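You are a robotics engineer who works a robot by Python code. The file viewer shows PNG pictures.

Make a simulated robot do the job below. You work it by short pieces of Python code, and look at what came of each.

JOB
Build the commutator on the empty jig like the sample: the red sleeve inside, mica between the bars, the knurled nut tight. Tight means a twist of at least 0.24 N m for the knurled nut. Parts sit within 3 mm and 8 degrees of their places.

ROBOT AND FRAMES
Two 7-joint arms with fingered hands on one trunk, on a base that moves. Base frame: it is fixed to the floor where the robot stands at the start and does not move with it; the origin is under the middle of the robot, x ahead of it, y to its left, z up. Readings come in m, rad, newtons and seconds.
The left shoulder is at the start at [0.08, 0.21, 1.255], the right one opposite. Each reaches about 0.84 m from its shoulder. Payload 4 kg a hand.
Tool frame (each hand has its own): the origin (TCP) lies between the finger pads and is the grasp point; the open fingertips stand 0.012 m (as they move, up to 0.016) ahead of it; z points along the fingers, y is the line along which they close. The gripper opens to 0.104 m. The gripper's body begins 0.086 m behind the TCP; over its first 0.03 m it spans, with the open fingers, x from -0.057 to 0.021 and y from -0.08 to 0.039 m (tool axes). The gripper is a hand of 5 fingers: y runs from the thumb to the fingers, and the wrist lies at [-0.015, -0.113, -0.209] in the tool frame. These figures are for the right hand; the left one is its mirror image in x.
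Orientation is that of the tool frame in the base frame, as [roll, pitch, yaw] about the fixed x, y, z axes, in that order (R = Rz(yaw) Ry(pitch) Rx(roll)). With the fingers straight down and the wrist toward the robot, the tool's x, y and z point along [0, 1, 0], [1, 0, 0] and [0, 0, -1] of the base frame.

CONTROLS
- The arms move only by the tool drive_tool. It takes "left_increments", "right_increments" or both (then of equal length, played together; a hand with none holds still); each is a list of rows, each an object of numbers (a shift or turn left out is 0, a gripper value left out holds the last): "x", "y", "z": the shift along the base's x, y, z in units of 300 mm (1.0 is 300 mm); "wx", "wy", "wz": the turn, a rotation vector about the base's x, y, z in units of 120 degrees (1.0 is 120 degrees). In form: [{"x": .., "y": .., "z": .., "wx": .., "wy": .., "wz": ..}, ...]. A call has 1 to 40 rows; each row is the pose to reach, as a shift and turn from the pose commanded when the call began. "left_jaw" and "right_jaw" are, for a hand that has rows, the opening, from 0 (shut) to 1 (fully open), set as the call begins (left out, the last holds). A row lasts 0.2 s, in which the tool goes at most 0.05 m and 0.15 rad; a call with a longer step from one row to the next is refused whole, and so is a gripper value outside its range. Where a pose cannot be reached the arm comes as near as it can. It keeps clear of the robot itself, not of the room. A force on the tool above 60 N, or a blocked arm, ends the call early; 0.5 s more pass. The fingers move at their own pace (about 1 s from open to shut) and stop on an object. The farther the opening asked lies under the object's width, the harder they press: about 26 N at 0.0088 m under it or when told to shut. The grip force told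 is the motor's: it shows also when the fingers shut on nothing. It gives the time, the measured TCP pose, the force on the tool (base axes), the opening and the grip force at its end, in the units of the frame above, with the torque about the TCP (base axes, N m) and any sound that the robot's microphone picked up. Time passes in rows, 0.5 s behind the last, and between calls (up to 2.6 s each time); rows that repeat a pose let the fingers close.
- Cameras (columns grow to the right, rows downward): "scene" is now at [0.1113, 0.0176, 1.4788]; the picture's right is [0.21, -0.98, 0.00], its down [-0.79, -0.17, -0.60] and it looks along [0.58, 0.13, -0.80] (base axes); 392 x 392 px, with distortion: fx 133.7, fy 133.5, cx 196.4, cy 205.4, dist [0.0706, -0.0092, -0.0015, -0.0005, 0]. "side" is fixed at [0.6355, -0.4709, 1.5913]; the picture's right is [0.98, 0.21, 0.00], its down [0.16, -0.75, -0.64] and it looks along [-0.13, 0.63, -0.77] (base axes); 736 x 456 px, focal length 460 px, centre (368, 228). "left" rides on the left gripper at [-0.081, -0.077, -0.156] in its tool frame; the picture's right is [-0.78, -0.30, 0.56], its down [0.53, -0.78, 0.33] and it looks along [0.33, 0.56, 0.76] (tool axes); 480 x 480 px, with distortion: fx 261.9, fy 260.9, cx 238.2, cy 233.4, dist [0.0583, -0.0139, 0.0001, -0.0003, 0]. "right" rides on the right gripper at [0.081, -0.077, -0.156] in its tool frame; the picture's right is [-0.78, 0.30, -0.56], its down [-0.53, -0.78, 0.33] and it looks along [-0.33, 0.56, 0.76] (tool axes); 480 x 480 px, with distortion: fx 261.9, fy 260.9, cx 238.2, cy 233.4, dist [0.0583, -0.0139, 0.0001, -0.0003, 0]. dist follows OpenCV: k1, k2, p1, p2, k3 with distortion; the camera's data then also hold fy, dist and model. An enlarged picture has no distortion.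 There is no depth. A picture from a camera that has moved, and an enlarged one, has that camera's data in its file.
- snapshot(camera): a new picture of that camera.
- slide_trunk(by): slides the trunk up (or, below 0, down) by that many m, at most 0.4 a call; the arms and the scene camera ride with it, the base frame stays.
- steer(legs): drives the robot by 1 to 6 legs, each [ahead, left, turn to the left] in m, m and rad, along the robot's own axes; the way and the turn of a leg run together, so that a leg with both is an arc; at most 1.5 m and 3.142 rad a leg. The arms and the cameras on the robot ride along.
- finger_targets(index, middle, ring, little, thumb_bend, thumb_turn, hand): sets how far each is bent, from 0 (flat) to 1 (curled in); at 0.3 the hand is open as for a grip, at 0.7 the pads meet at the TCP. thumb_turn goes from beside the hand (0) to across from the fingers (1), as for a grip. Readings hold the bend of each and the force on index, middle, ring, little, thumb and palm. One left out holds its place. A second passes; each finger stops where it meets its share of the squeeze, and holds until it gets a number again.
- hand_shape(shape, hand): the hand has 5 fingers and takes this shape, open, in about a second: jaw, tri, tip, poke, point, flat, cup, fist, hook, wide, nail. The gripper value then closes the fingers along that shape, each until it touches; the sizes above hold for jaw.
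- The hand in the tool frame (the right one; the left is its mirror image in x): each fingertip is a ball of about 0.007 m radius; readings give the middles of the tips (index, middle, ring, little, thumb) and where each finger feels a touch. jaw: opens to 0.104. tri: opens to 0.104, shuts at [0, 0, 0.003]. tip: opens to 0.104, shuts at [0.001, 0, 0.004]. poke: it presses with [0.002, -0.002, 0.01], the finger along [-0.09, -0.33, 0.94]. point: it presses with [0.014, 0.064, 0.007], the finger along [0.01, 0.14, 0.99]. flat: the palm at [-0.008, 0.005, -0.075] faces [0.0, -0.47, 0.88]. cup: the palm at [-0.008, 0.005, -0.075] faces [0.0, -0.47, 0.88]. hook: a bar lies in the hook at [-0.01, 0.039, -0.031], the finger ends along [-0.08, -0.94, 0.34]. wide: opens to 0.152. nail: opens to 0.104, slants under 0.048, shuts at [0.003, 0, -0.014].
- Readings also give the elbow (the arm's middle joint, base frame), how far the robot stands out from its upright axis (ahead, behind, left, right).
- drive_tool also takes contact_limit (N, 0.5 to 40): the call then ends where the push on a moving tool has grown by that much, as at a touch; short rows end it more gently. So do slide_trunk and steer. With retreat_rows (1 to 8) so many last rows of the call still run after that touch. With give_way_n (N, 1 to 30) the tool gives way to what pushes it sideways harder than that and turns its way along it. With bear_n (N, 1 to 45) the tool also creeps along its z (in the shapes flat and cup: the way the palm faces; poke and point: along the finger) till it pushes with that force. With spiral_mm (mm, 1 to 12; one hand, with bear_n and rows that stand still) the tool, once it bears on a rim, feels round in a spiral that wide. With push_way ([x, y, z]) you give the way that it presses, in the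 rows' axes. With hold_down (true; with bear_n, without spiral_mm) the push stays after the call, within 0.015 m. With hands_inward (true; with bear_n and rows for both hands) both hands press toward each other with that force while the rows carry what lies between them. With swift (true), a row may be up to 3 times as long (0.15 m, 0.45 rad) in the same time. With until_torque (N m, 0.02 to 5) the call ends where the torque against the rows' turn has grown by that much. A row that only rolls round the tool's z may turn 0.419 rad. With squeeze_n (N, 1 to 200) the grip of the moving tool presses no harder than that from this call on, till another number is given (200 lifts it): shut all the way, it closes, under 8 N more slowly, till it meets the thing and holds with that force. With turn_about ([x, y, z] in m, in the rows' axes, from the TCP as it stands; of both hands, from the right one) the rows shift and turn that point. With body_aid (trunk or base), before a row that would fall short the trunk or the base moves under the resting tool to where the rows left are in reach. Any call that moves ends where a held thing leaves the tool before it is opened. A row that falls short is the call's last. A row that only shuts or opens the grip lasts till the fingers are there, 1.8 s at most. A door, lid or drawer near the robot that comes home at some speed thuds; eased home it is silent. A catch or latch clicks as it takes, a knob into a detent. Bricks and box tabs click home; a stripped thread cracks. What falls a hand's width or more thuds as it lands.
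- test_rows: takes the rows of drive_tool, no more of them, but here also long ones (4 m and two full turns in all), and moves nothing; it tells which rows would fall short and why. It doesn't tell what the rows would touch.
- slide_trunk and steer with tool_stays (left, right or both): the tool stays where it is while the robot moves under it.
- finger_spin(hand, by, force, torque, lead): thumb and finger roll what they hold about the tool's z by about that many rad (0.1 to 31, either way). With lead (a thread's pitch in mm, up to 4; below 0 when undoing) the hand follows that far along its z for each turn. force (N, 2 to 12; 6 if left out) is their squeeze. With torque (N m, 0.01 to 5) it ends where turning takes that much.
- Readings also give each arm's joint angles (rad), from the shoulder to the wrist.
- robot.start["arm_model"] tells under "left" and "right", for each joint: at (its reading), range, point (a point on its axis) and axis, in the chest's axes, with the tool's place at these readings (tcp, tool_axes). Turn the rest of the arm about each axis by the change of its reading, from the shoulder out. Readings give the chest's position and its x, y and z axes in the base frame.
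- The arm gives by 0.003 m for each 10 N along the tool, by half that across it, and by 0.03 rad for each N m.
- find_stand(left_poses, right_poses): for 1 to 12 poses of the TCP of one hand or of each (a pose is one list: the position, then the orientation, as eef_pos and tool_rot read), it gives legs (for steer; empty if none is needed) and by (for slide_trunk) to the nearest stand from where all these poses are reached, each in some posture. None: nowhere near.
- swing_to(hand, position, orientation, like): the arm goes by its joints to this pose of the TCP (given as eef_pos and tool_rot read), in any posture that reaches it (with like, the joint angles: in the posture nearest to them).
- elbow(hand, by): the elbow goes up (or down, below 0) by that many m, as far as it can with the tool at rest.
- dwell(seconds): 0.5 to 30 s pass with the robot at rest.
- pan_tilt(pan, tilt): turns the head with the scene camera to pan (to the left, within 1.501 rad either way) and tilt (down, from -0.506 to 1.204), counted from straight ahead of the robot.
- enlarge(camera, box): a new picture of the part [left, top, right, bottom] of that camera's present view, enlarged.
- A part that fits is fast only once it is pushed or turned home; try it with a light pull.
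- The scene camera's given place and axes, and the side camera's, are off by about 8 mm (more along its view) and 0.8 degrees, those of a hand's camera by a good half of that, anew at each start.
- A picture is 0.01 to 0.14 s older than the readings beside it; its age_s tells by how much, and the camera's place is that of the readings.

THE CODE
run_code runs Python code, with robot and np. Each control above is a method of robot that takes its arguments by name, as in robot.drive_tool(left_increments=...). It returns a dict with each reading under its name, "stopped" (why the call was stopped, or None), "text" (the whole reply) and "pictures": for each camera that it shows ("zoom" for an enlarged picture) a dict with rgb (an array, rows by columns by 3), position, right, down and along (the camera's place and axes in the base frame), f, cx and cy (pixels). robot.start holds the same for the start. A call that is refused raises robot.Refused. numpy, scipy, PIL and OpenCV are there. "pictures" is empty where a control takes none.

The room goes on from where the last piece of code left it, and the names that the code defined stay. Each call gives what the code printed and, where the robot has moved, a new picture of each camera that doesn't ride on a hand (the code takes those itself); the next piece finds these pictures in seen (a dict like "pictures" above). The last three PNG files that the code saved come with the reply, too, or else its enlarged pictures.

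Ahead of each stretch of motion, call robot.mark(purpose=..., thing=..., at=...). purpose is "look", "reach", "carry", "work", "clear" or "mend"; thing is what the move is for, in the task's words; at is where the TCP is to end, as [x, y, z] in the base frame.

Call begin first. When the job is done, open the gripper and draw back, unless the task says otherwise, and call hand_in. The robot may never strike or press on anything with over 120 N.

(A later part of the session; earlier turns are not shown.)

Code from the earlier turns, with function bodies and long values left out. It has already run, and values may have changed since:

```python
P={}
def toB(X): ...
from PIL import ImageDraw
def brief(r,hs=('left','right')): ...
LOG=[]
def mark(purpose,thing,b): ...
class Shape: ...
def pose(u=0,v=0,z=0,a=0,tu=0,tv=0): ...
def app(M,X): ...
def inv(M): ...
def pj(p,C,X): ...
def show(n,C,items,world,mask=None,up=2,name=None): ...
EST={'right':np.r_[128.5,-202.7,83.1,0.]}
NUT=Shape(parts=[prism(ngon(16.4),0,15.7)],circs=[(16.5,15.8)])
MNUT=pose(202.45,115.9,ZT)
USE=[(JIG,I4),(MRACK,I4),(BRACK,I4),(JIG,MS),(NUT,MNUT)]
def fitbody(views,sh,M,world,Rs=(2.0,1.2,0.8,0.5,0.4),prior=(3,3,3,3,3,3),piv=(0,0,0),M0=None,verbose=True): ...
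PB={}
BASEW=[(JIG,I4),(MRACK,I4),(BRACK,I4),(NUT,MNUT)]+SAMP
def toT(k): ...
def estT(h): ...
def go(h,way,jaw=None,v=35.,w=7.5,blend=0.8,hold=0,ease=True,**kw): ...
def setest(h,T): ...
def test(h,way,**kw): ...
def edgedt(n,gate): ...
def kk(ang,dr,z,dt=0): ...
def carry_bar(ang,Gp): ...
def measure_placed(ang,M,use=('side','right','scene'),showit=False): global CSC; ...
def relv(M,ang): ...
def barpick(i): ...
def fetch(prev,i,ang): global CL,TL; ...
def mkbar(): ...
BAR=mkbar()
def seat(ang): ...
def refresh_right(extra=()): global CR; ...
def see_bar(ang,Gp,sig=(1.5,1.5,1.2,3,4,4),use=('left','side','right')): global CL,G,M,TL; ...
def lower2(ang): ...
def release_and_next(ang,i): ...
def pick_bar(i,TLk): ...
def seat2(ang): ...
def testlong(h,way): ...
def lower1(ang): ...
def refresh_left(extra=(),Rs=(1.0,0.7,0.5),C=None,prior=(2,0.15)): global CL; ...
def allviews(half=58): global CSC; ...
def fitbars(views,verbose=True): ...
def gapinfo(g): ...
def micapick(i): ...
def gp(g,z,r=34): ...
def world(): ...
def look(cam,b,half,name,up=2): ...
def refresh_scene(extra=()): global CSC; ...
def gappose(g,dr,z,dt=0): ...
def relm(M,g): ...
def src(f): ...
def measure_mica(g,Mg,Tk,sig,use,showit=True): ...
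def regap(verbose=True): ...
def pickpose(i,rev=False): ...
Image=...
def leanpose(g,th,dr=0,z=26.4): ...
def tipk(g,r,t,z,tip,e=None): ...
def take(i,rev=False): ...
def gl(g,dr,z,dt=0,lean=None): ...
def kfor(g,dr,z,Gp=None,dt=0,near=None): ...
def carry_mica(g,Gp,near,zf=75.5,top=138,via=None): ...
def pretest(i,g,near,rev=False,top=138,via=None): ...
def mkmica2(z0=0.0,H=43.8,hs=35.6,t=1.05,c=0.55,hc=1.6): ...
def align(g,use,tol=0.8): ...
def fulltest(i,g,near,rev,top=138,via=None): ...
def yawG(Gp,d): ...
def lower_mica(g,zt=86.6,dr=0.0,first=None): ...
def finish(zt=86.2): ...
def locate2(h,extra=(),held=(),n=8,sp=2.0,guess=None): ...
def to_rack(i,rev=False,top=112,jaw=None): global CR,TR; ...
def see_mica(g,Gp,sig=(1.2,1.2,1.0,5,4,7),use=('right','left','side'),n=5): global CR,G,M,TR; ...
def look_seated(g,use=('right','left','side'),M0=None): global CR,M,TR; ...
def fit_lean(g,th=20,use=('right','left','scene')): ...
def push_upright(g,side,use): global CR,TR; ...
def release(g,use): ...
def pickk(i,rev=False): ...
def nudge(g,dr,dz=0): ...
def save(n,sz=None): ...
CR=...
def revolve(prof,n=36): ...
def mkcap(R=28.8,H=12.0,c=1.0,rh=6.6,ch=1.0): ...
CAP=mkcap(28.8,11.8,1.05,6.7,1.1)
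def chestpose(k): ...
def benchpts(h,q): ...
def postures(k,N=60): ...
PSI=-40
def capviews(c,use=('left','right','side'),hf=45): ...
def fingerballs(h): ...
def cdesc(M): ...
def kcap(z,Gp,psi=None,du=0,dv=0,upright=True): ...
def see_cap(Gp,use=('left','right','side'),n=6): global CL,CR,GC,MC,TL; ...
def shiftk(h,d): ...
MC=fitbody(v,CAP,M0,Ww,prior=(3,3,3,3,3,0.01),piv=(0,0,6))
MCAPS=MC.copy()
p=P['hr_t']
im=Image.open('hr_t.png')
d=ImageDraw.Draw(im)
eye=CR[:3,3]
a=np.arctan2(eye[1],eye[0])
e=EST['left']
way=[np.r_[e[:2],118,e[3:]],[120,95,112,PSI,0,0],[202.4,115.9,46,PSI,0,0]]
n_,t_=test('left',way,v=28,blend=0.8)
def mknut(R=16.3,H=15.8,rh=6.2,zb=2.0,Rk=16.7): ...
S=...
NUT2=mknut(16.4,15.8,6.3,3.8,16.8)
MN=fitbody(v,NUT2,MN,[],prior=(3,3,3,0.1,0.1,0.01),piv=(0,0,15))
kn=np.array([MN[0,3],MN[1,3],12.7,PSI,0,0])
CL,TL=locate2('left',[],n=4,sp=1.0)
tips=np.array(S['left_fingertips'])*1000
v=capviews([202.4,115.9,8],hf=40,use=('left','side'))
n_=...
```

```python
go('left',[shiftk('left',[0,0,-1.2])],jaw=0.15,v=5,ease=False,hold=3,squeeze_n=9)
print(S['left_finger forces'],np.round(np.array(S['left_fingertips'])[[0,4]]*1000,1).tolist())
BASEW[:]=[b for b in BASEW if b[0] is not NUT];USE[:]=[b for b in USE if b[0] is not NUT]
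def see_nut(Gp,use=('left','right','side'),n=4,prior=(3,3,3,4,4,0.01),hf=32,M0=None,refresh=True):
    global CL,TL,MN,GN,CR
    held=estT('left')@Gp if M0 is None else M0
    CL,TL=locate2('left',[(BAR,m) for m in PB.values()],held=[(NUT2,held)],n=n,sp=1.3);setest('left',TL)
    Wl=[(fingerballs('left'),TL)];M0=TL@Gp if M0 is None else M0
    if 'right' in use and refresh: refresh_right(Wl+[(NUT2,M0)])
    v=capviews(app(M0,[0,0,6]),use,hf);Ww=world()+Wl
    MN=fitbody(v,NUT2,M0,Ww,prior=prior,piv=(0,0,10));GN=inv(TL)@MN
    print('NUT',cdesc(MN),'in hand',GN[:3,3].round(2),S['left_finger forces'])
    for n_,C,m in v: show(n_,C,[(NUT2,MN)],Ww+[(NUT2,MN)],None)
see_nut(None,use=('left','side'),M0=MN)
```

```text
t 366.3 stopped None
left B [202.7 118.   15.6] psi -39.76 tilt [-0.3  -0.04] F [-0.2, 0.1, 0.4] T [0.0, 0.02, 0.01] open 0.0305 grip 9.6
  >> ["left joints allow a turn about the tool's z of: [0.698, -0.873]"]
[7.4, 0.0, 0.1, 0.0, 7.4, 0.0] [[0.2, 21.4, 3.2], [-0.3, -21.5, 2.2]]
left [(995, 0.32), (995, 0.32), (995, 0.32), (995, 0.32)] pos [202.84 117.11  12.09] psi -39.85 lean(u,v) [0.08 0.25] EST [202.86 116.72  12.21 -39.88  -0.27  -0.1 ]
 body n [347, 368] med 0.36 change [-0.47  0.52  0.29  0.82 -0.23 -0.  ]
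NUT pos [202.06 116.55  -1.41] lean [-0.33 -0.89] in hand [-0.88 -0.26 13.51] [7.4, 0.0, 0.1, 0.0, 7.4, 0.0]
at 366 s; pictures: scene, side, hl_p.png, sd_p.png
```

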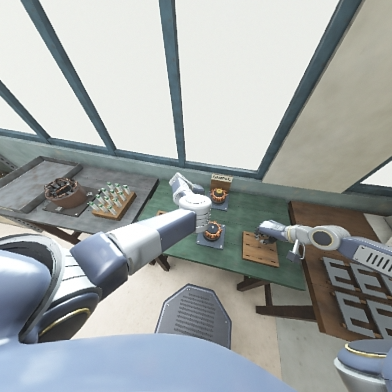

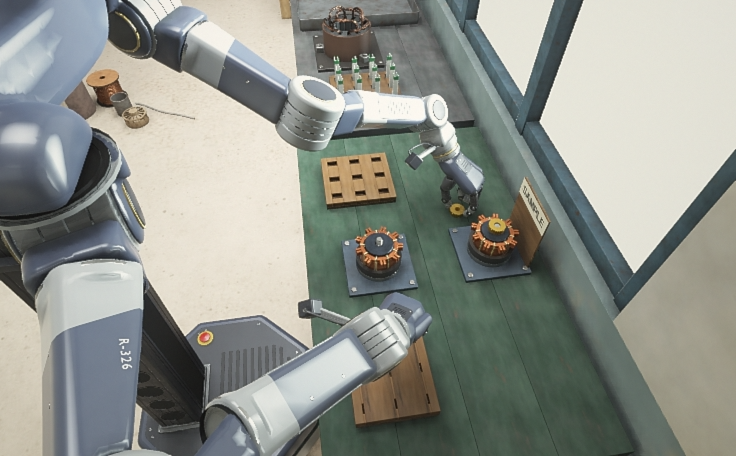

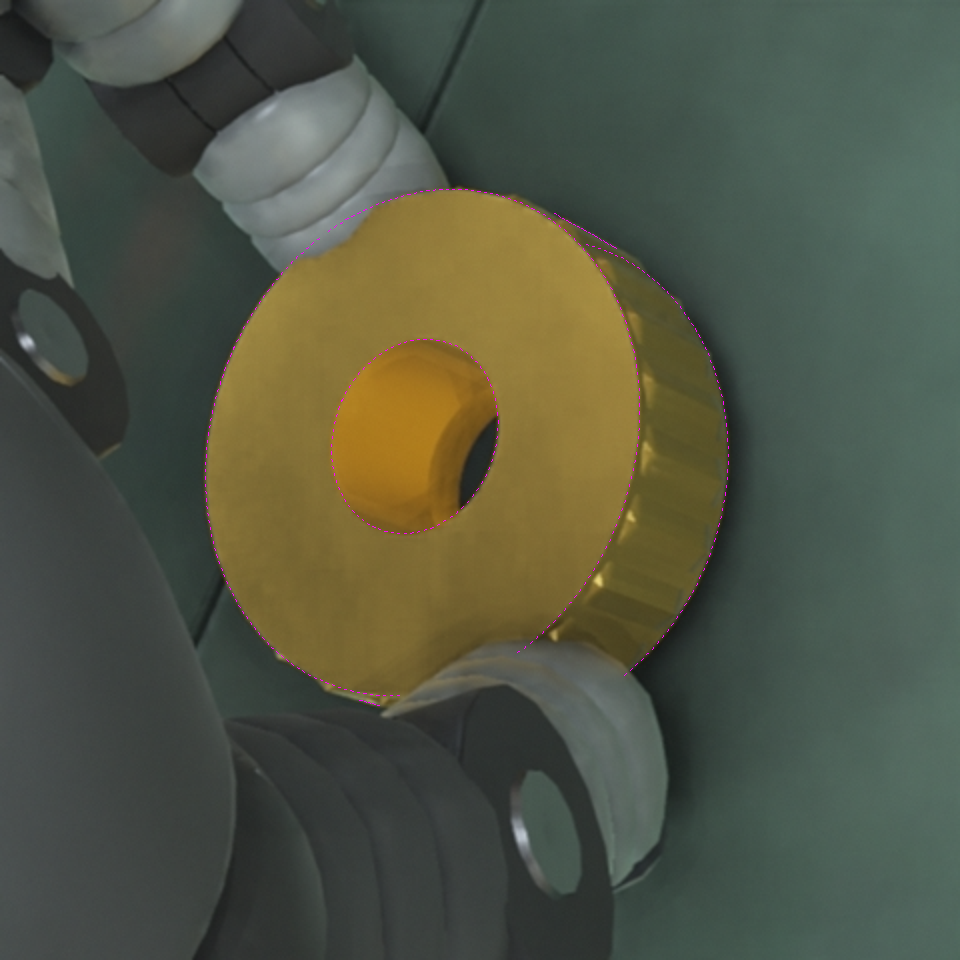

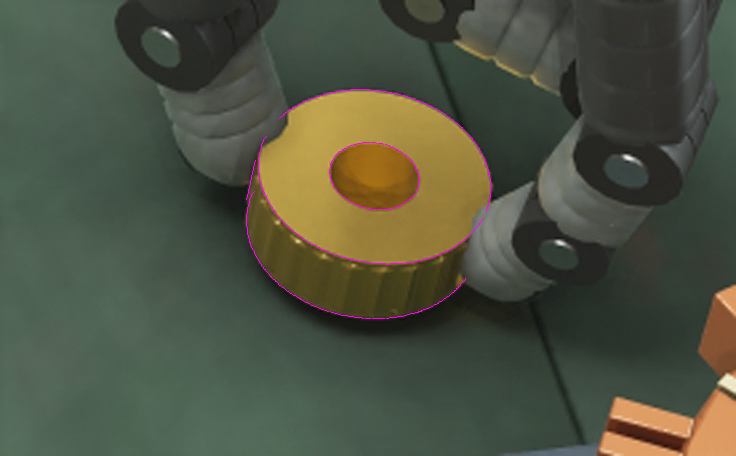

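```python
e=EST['left'];kh=kcap(93.5,GN,PSI,upright=False);print(kh.round(2))
way=[np.r_[e[:2],45,e[3:]],[150,92,114,PSI,0,0],np.r_[kh[:2],122,kh[3:]],kh]
n_,t_=test('left',way,v=24,blend=0.8);print(n_,t_)
if 'every row' in t_:
    mark('carry','knurled nut',kcap(86,GN,PSI,upright=False)[:3])
    go('left',way,v=24,blend=0.8,hold=1)
    print(toB(np.array(S['left_elbow'])).round(0),S['left_joint angles'])
    see_nut(GN,n=8)
```

```text
[  0.76   0.5  107.01 -40.     0.     0.  ]
15 every row is in reach
t 369.7 stopped None
left B [ -0.2   2.6 108.6] psi -40.27 tilt [-0.18  0.38] F [0.0, -0.4, -1.1] T [-0.02, -0.01, 0.04] open 0.0304 grip 9.0
  >> ["left joints allow a turn about the tool's z of: [2.269, -0.175]"]
[-301.  -85.  424.] [-1.34, 1.457, 1.993, 1.85, -0.635, -1.107, -1.583]
left [(3296, 0.75), (3296, 0.75), (3296, 0.75), (3296, 0.75)] pos [  1.42   1.35 106.95] psi -40.16 lean(u,v) [ 0.12 -0.28] EST [  0.76   0.5  107.01 -40.     0.     0.  ]
 right cam moved [0.13 0.18 0.08]
 body n [327, 369, 342] med 0.51 change [ 0.3   0.05 -0.7   0.06 -0.15 -0.  ]
NUT pos [ 0.96  0.99 92.74] lean [-0.44 -1.49] in hand [-0.61 -0.06 14.21] [7.3, 0.1, 0.1, 0.1, 7.3, 0.0]
at 370 s; pictures: scene, side, hl_p.png, hr_p.png, sd_p.png
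```

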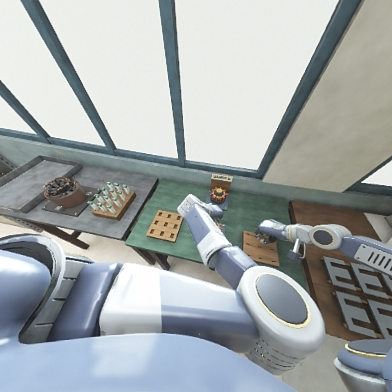

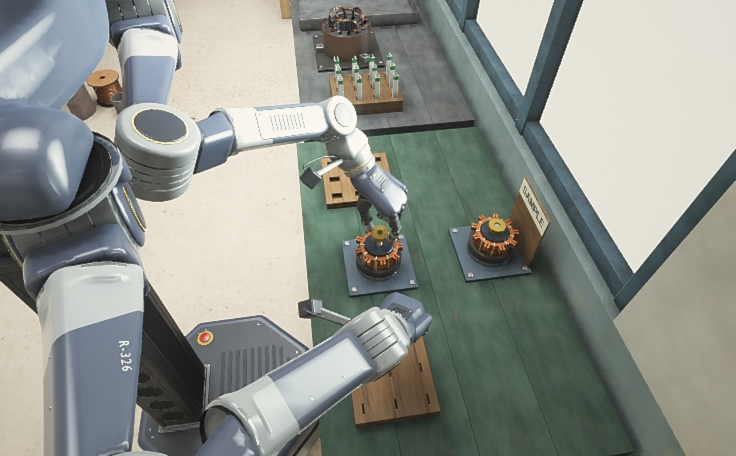

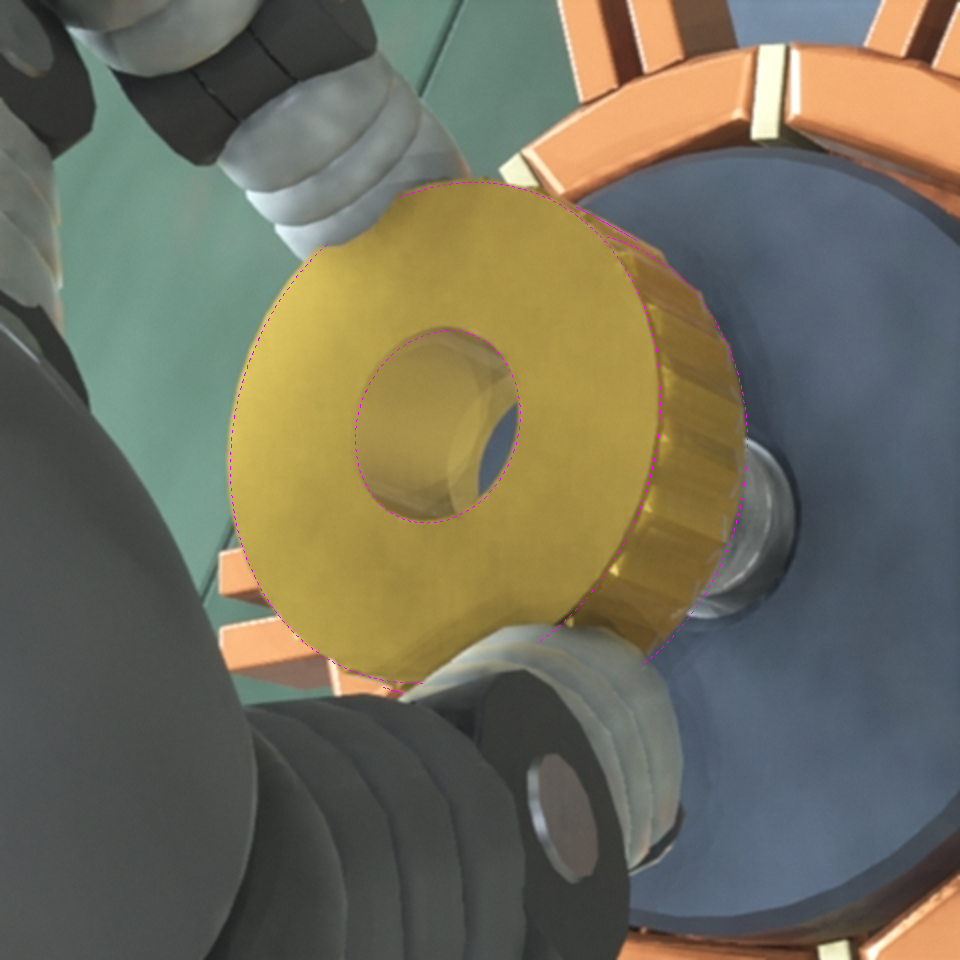

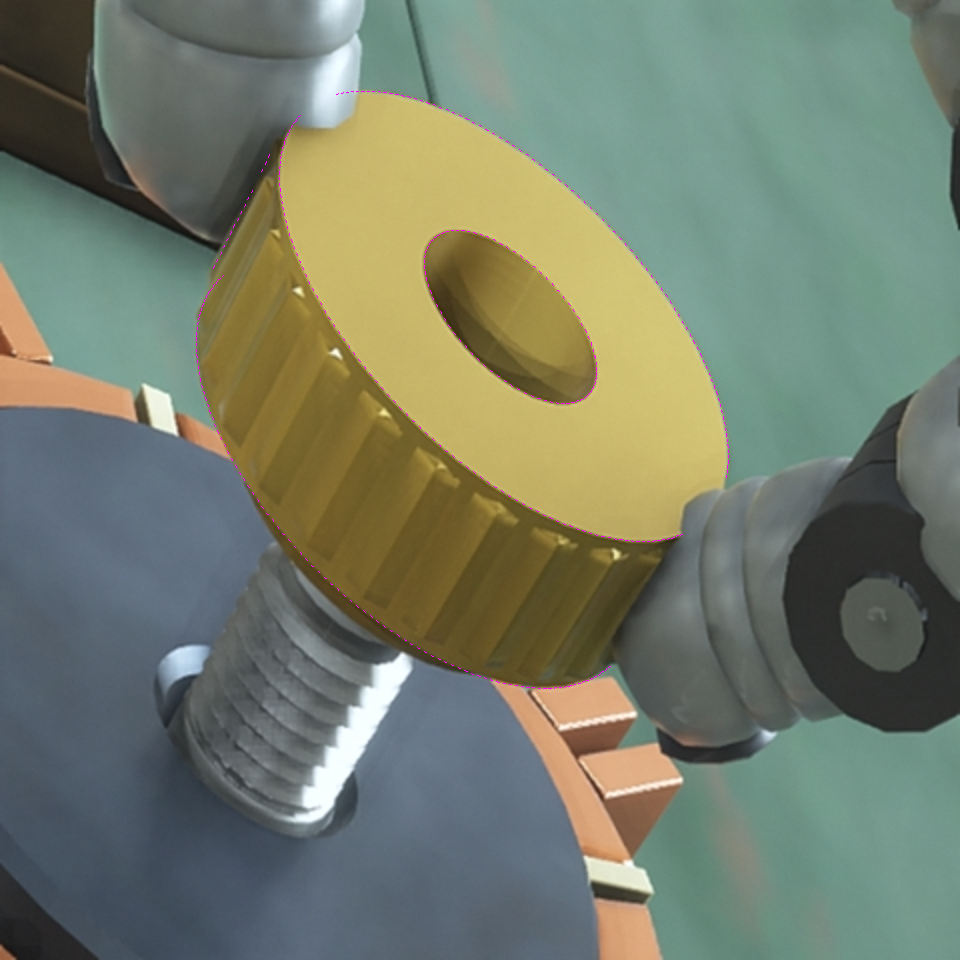

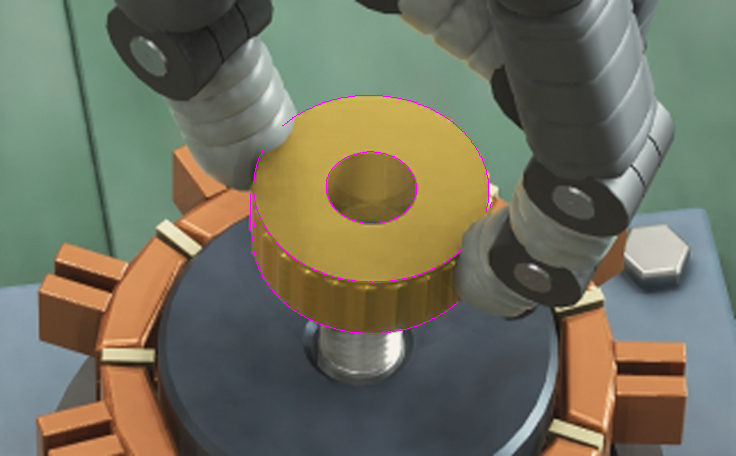

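```python
p=MN[:3,3]
k=shiftk('left',[-p[0],-p[1],89.2-p[2]])
go('left',[k],v=3,w=2,hold=1)
see_nut(GN,n=4)
```

```text
t 370.6 stopped None
left B [  0.2   0.2 105.9] psi -40.33 tilt [-0.18  0.38] F [-0.4, -0.7, -0.9] T [-0.01, -0.02, 0.03] open 0.0284 grip 9.2
  >> ["left joints allow a turn about the tool's z of: [2.269, -0.175]"]
left [(3336, 0.78), (3335, 0.78), (2658, 1.3), (1627, 1.22)] pos [  0.09  -0.84 103.65] psi -40.25 lean(u,v) [ 0.12 -0.28] EST [  0.46   0.36 103.41 -40.16   0.14   0.27]
 right cam moved [-0.23 -0.19  0.06]
 body n [304, 352, 330] med 0.51 change [-0.12 -0.18 -0.4  -1.01 -0.68  0.  ]
NUT pos [-0.38 -1.54 89.03] lean [-1.11 -0.47] in hand [-0.87  0.17 14.62] [7.5, 0.0, 0.0, 0.1, 7.4, 0.0]
at 371 s; pictures: scene, side, hl_p.png, hr_p.png, sd_p.png
```

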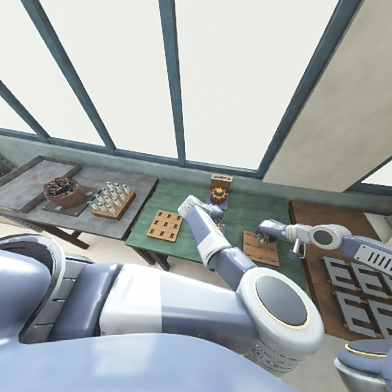

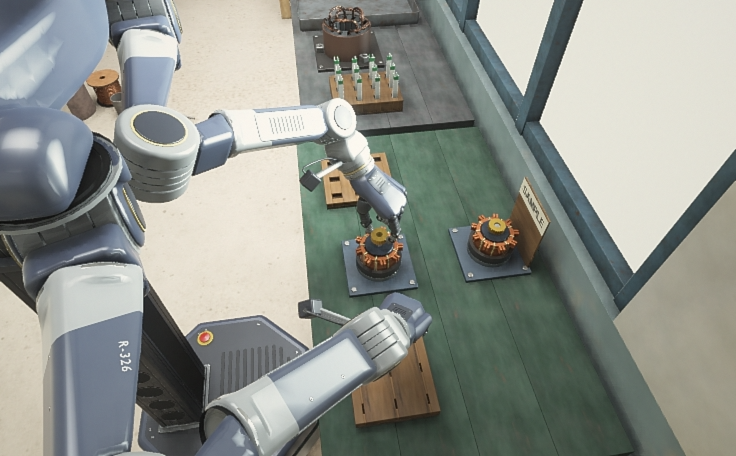

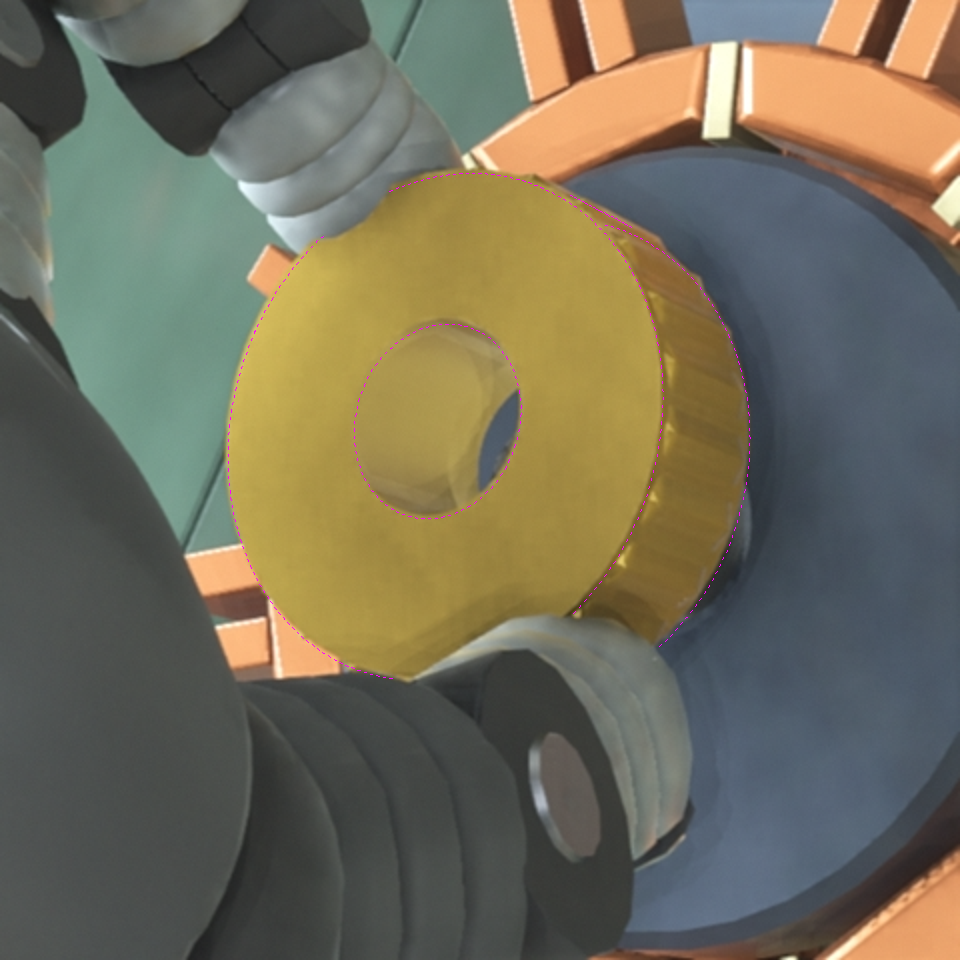

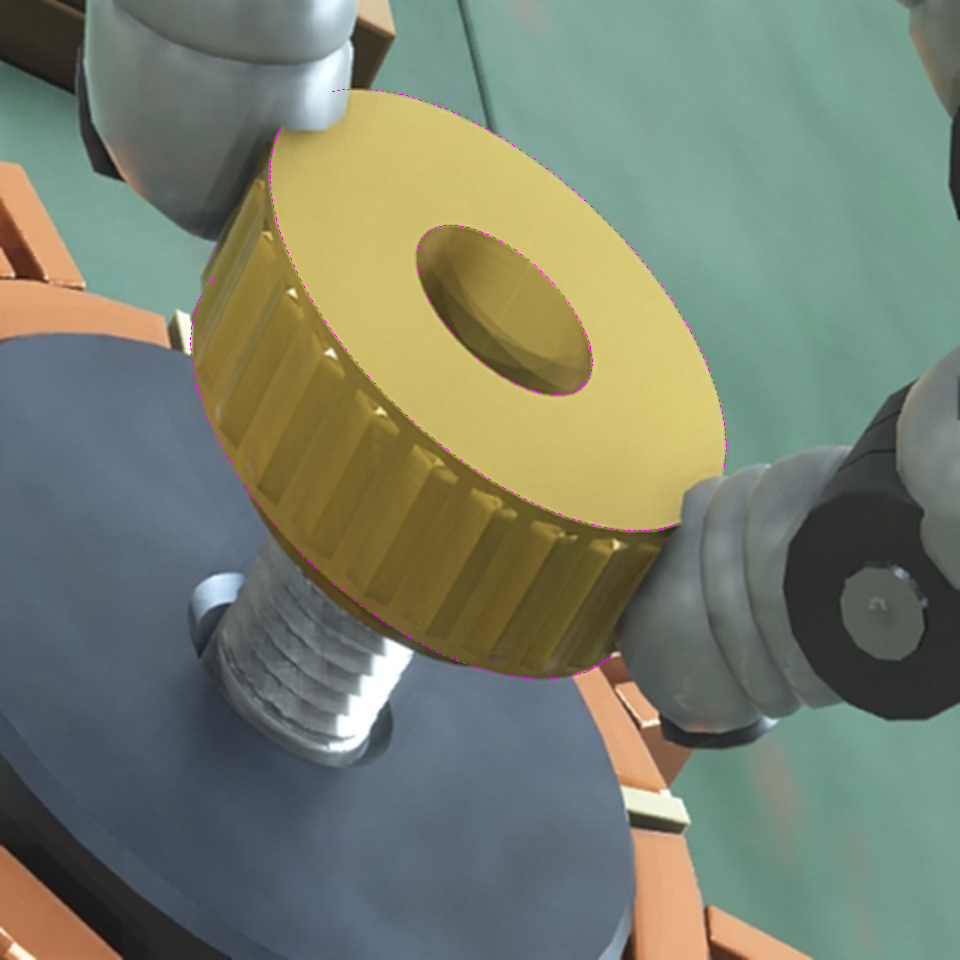

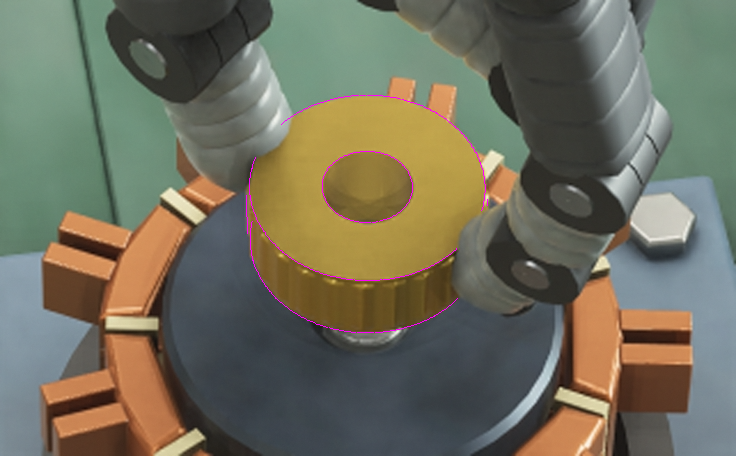

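```python
p=MN[:3,3];d=np.array([-p[0],-p[1]])*0.85
way=[shiftk('left',[*d,-0.3]),shiftk('left',[*d,82.5-p[2]])]
go('left',way,v=1.3,w=2,blend=0.3,contact_limit=3)
see_nut(GN,n=4)
```

```text
t 372.6 stopped None
left B [ -0.2   3.2 100.3] psi -40.33 tilt [-0.1   0.46] F [-0.9, 0.8, 0.2] T [-0.01, 0.02, 0.0] open 0.0284 grip 9.4
  >> ["left joints allow a turn about the tool's z of: [2.269, -0.349]"]
left [(3253, 0.76), (3253, 0.76), (3250, 0.76), (3249, 0.76)] pos [ 1.    0.52 97.79] psi -40.24 lean(u,v) [ 0.07 -0.28] EST [  0.41   0.47  97.12 -40.25   0.14   0.28]
 right cam moved [-0.   -0.1  -0.14]
 body n [319, 357, 335] med 0.45 change [ 0.03 -0.21  0.1   0.12 -0.01  0.  ]
NUT pos [ 0.58 -0.37 83.27] lean [-1.17 -0.59] in hand [-1.    0.31 14.52] [7.2, 0.1, 0.1, 0.1, 7.7, 0.0]
at 373 s; pictures: scene, side, hl_p.png, hr_p.png, sd_p.png
```

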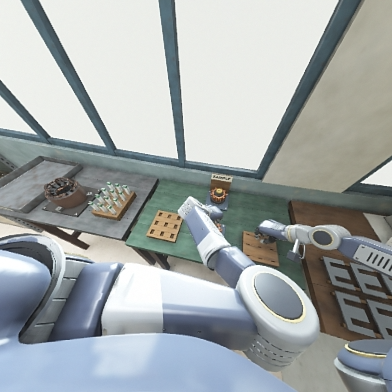

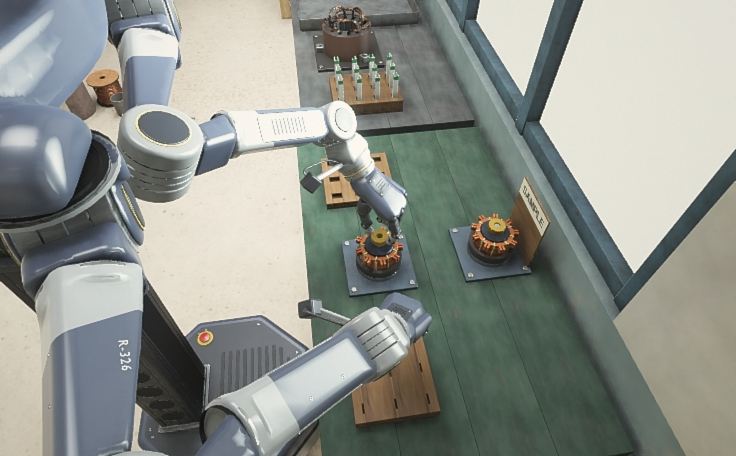

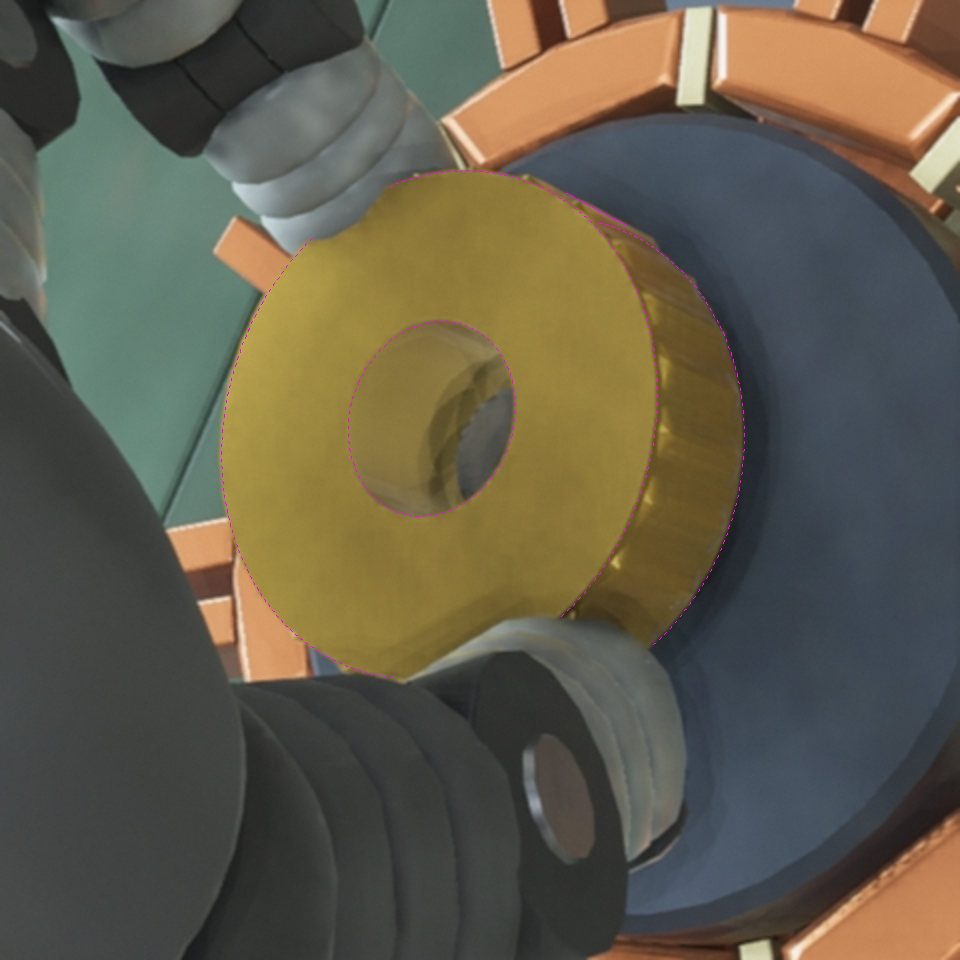

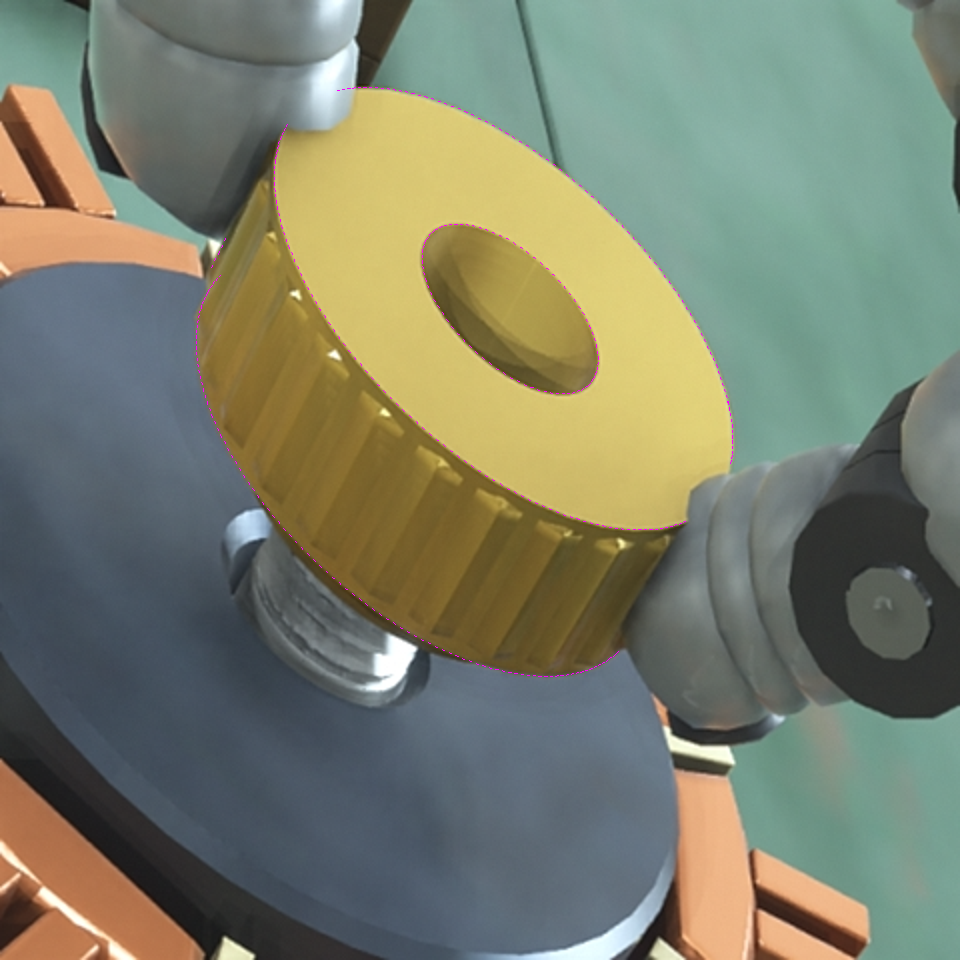

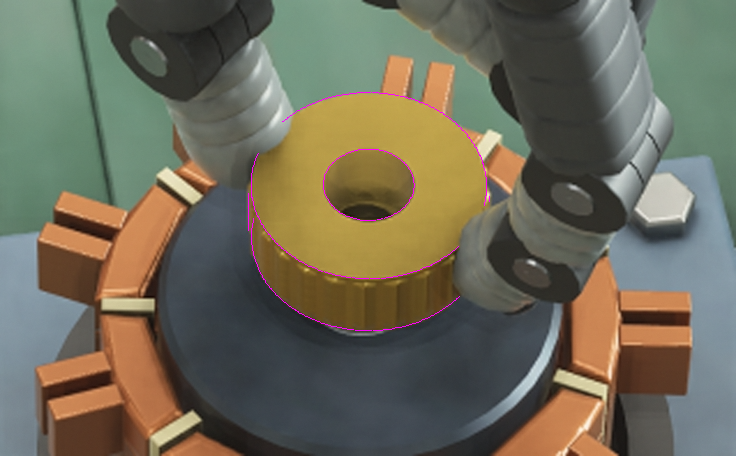

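```python
go('left',[shiftk('left',[-0.4,0.1,-4])],v=1.0,w=2,ease=False,contact_limit=2.5)
r=robot.dwell(seconds=0.5);print(r['left_force'] if 'left_force' in r else [k for k in r if 'force' in k]);S=r
see_nut(GN,n=4)
```

```text
t 374.0 stopped stopped in row 5 (left hand): the force on the tool changed by as much as was asked; the commanded pose now lies on the row's line, as far along as the tool got
left B [ 0.2  1.5 98.4] psi -40.27 tilt [-0.1   0.46] F [0.5, 0.3, -1.3] T [0.01, -0.01, -0.02] open 0.0284 grip 8.9
  >> ["left joints allow a turn about the tool's z of: [2.269, -0.349]", "stopped in row 5 (left hand): the force on the tool changed by as much as was asked; the commanded pose now lies on the row's line, as far along as the tool got"]
  EST now [  1.     0.52  94.79 -40.24   0.17   0.24]
['left_ft_force', 'left_mean force', 'left_grasp_force', 'left_finger forces', 'right_ft_force', 'right_mean force', 'right_grasp_force', 'right_finger forces']
left [(3289, 0.74), (3288, 0.74), (3288, 0.74), (3287, 0.74)] pos [ 0.7   0.81 95.46] psi -40.19 lean(u,v) [ 0.12 -0.32] EST [  1.     0.52  94.79 -40.24   0.17   0.24]
 right cam moved [-0.03  0.15  0.11]
 body n [326, 356, 331] med 0.58 change [-0.03  0.2   0.07 -0.69  1.24 -0.  ]
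NUT pos [ 0.02  0.01 81.01] lean [0.12 0.05] in hand [-1.09  0.07 14.45] [7.7, 0.0, 0.0, 0.0, 7.4, 0.0]
at 375 s; pictures: scene, side, hl_p.png, hr_p.png, sd_p.png
```

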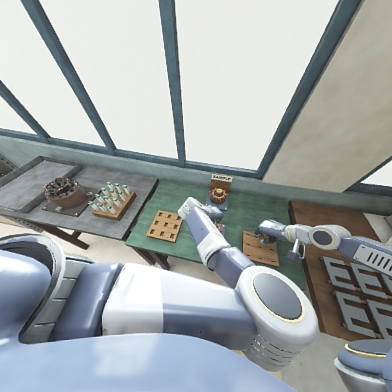

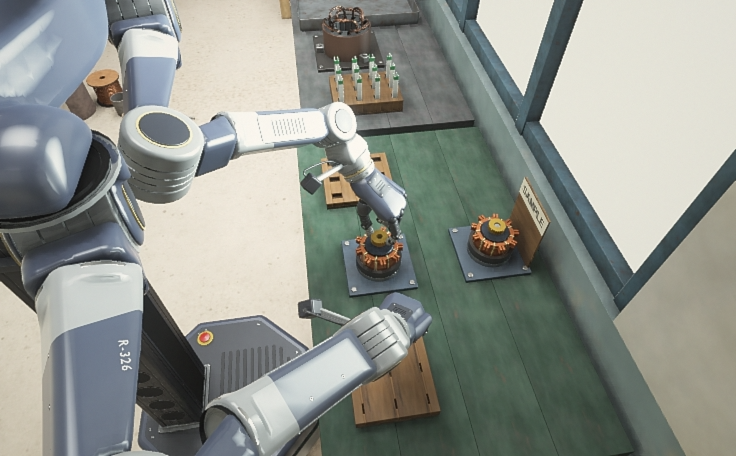

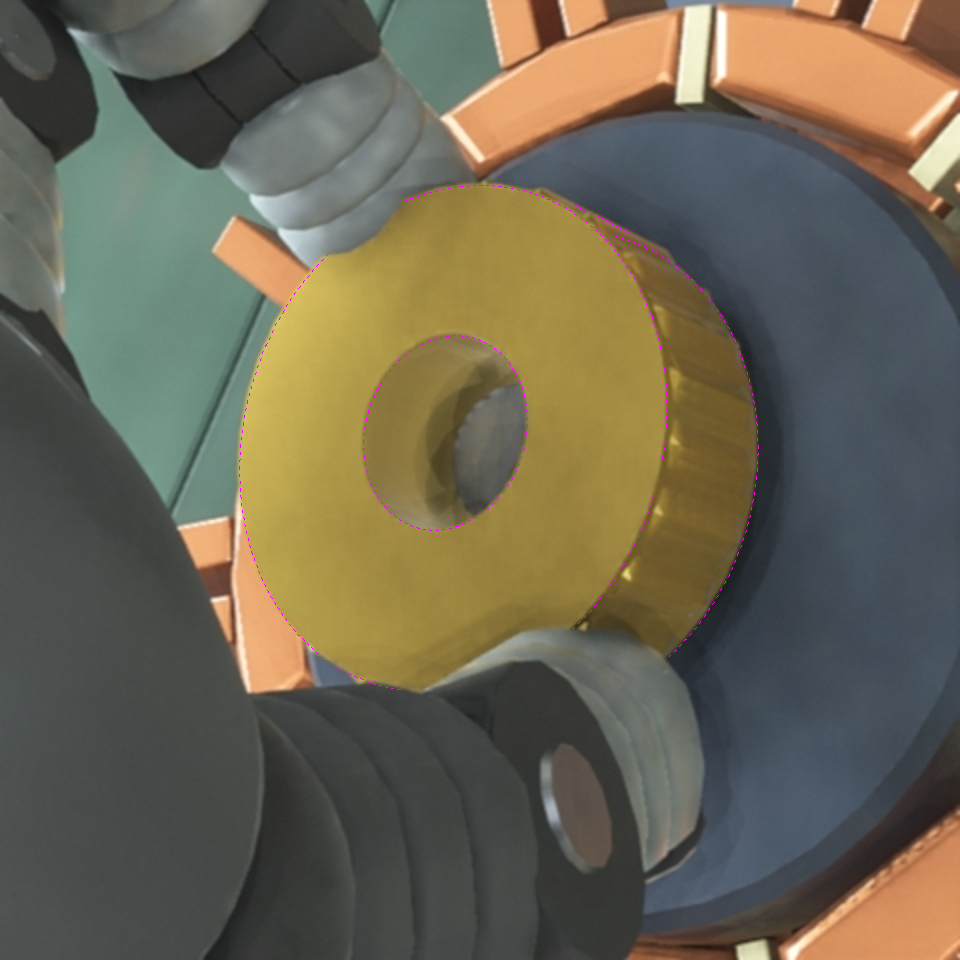

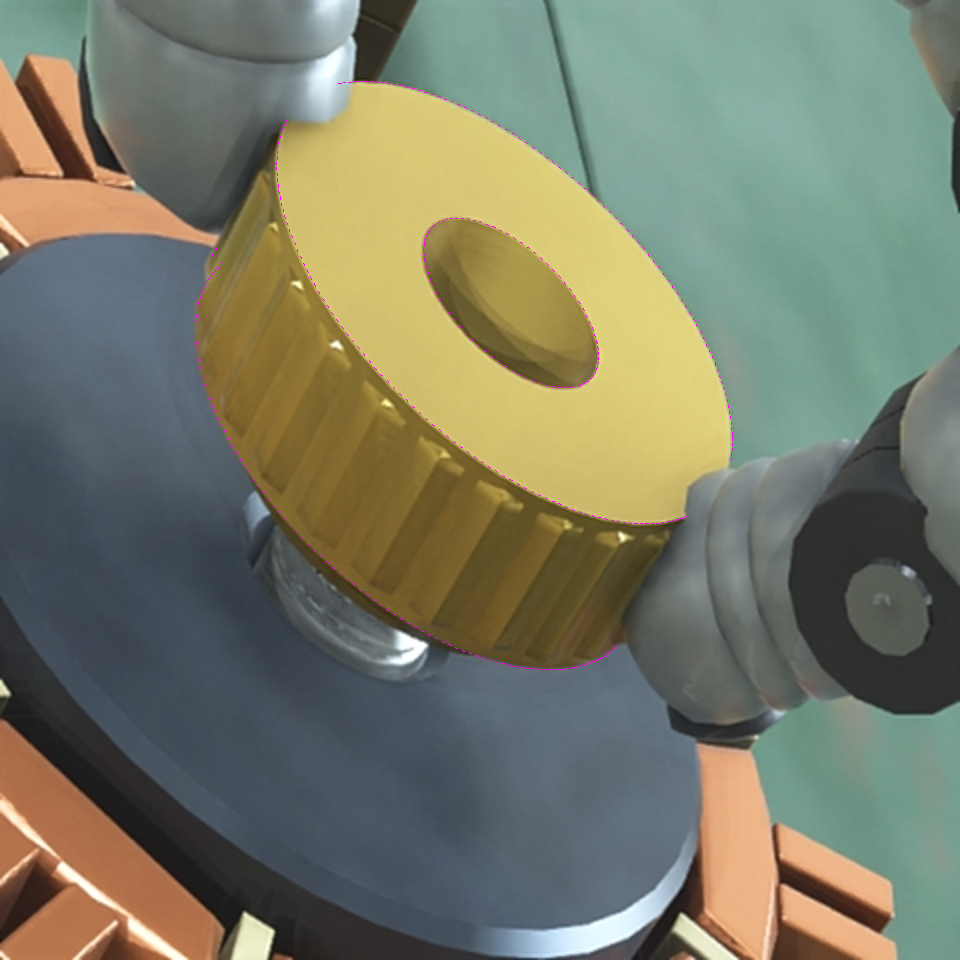

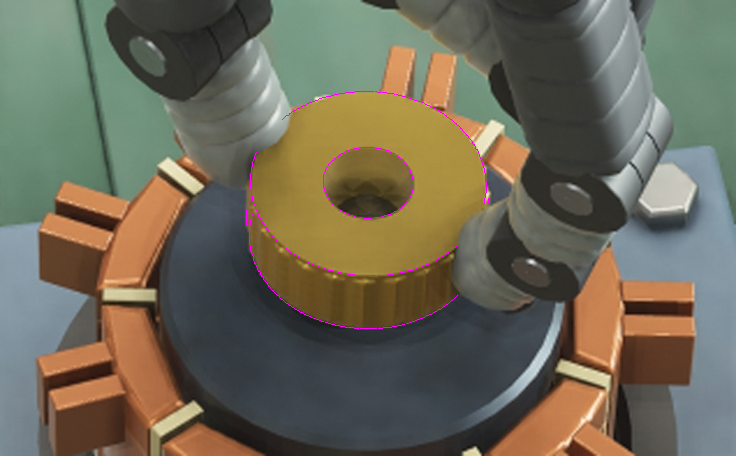

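```python
mark('work','knurled nut',[0.5,0.5,88.4])
def spin(**kw):
    global S
    t0=S.get('t');S=robot.finger_spin(hand='left',**kw);LOG.append({k:v for k,v in S.items() if k!='pictures'});brief(S,('left',))
    print([l for l in S['text'].split('\n') if not any(l.startswith(x) for x in ('t:','left_','right_','trunk','robot x','stands','chest','head'))])
spin(by=6.3,force=6,lead=1.75)
EST['left'][2]-=1.75
see_nut(None,M0=pose(0,0,79.3),n=4,prior=(1,1,3,1,1,0.01))
```

```text
t 397.0 stopped None
left B [-1.5  1.5 96.7] psi -40.27 tilt [-0.1   0.46] F [0.8, -0.4, 0.7] T [0.0, -0.01, 0.0] open 0.036 grip 0.0
['fingers rolled: 6.266', 'strokes: 11']
left [(3285, 0.76), (3284, 0.76), (3283, 0.76), (1834, 1.41)] pos [ 0.32  0.61 93.72] psi -40.21 lean(u,v) [ 0.09 -0.29] EST [  0.7    0.81  93.71 -40.2    0.16   0.3 ]
 right cam moved [-0.05  0.    0.05]
 body n [399, 425, 402] med 0.53 change [ 0.06  0.02 -0.78  0.03  0.03  0.  ]
NUT pos [ 0.06  0.02 78.52] lean [ 0.03 -0.03] in hand [-0.67  0.24 15.2 ] [0.0, 0.0, 0.0, 0.1, 0.0, 0.1]
at 397 s; pictures: scene, side, hl_p.png, hr_p.png, sd_p.png
```

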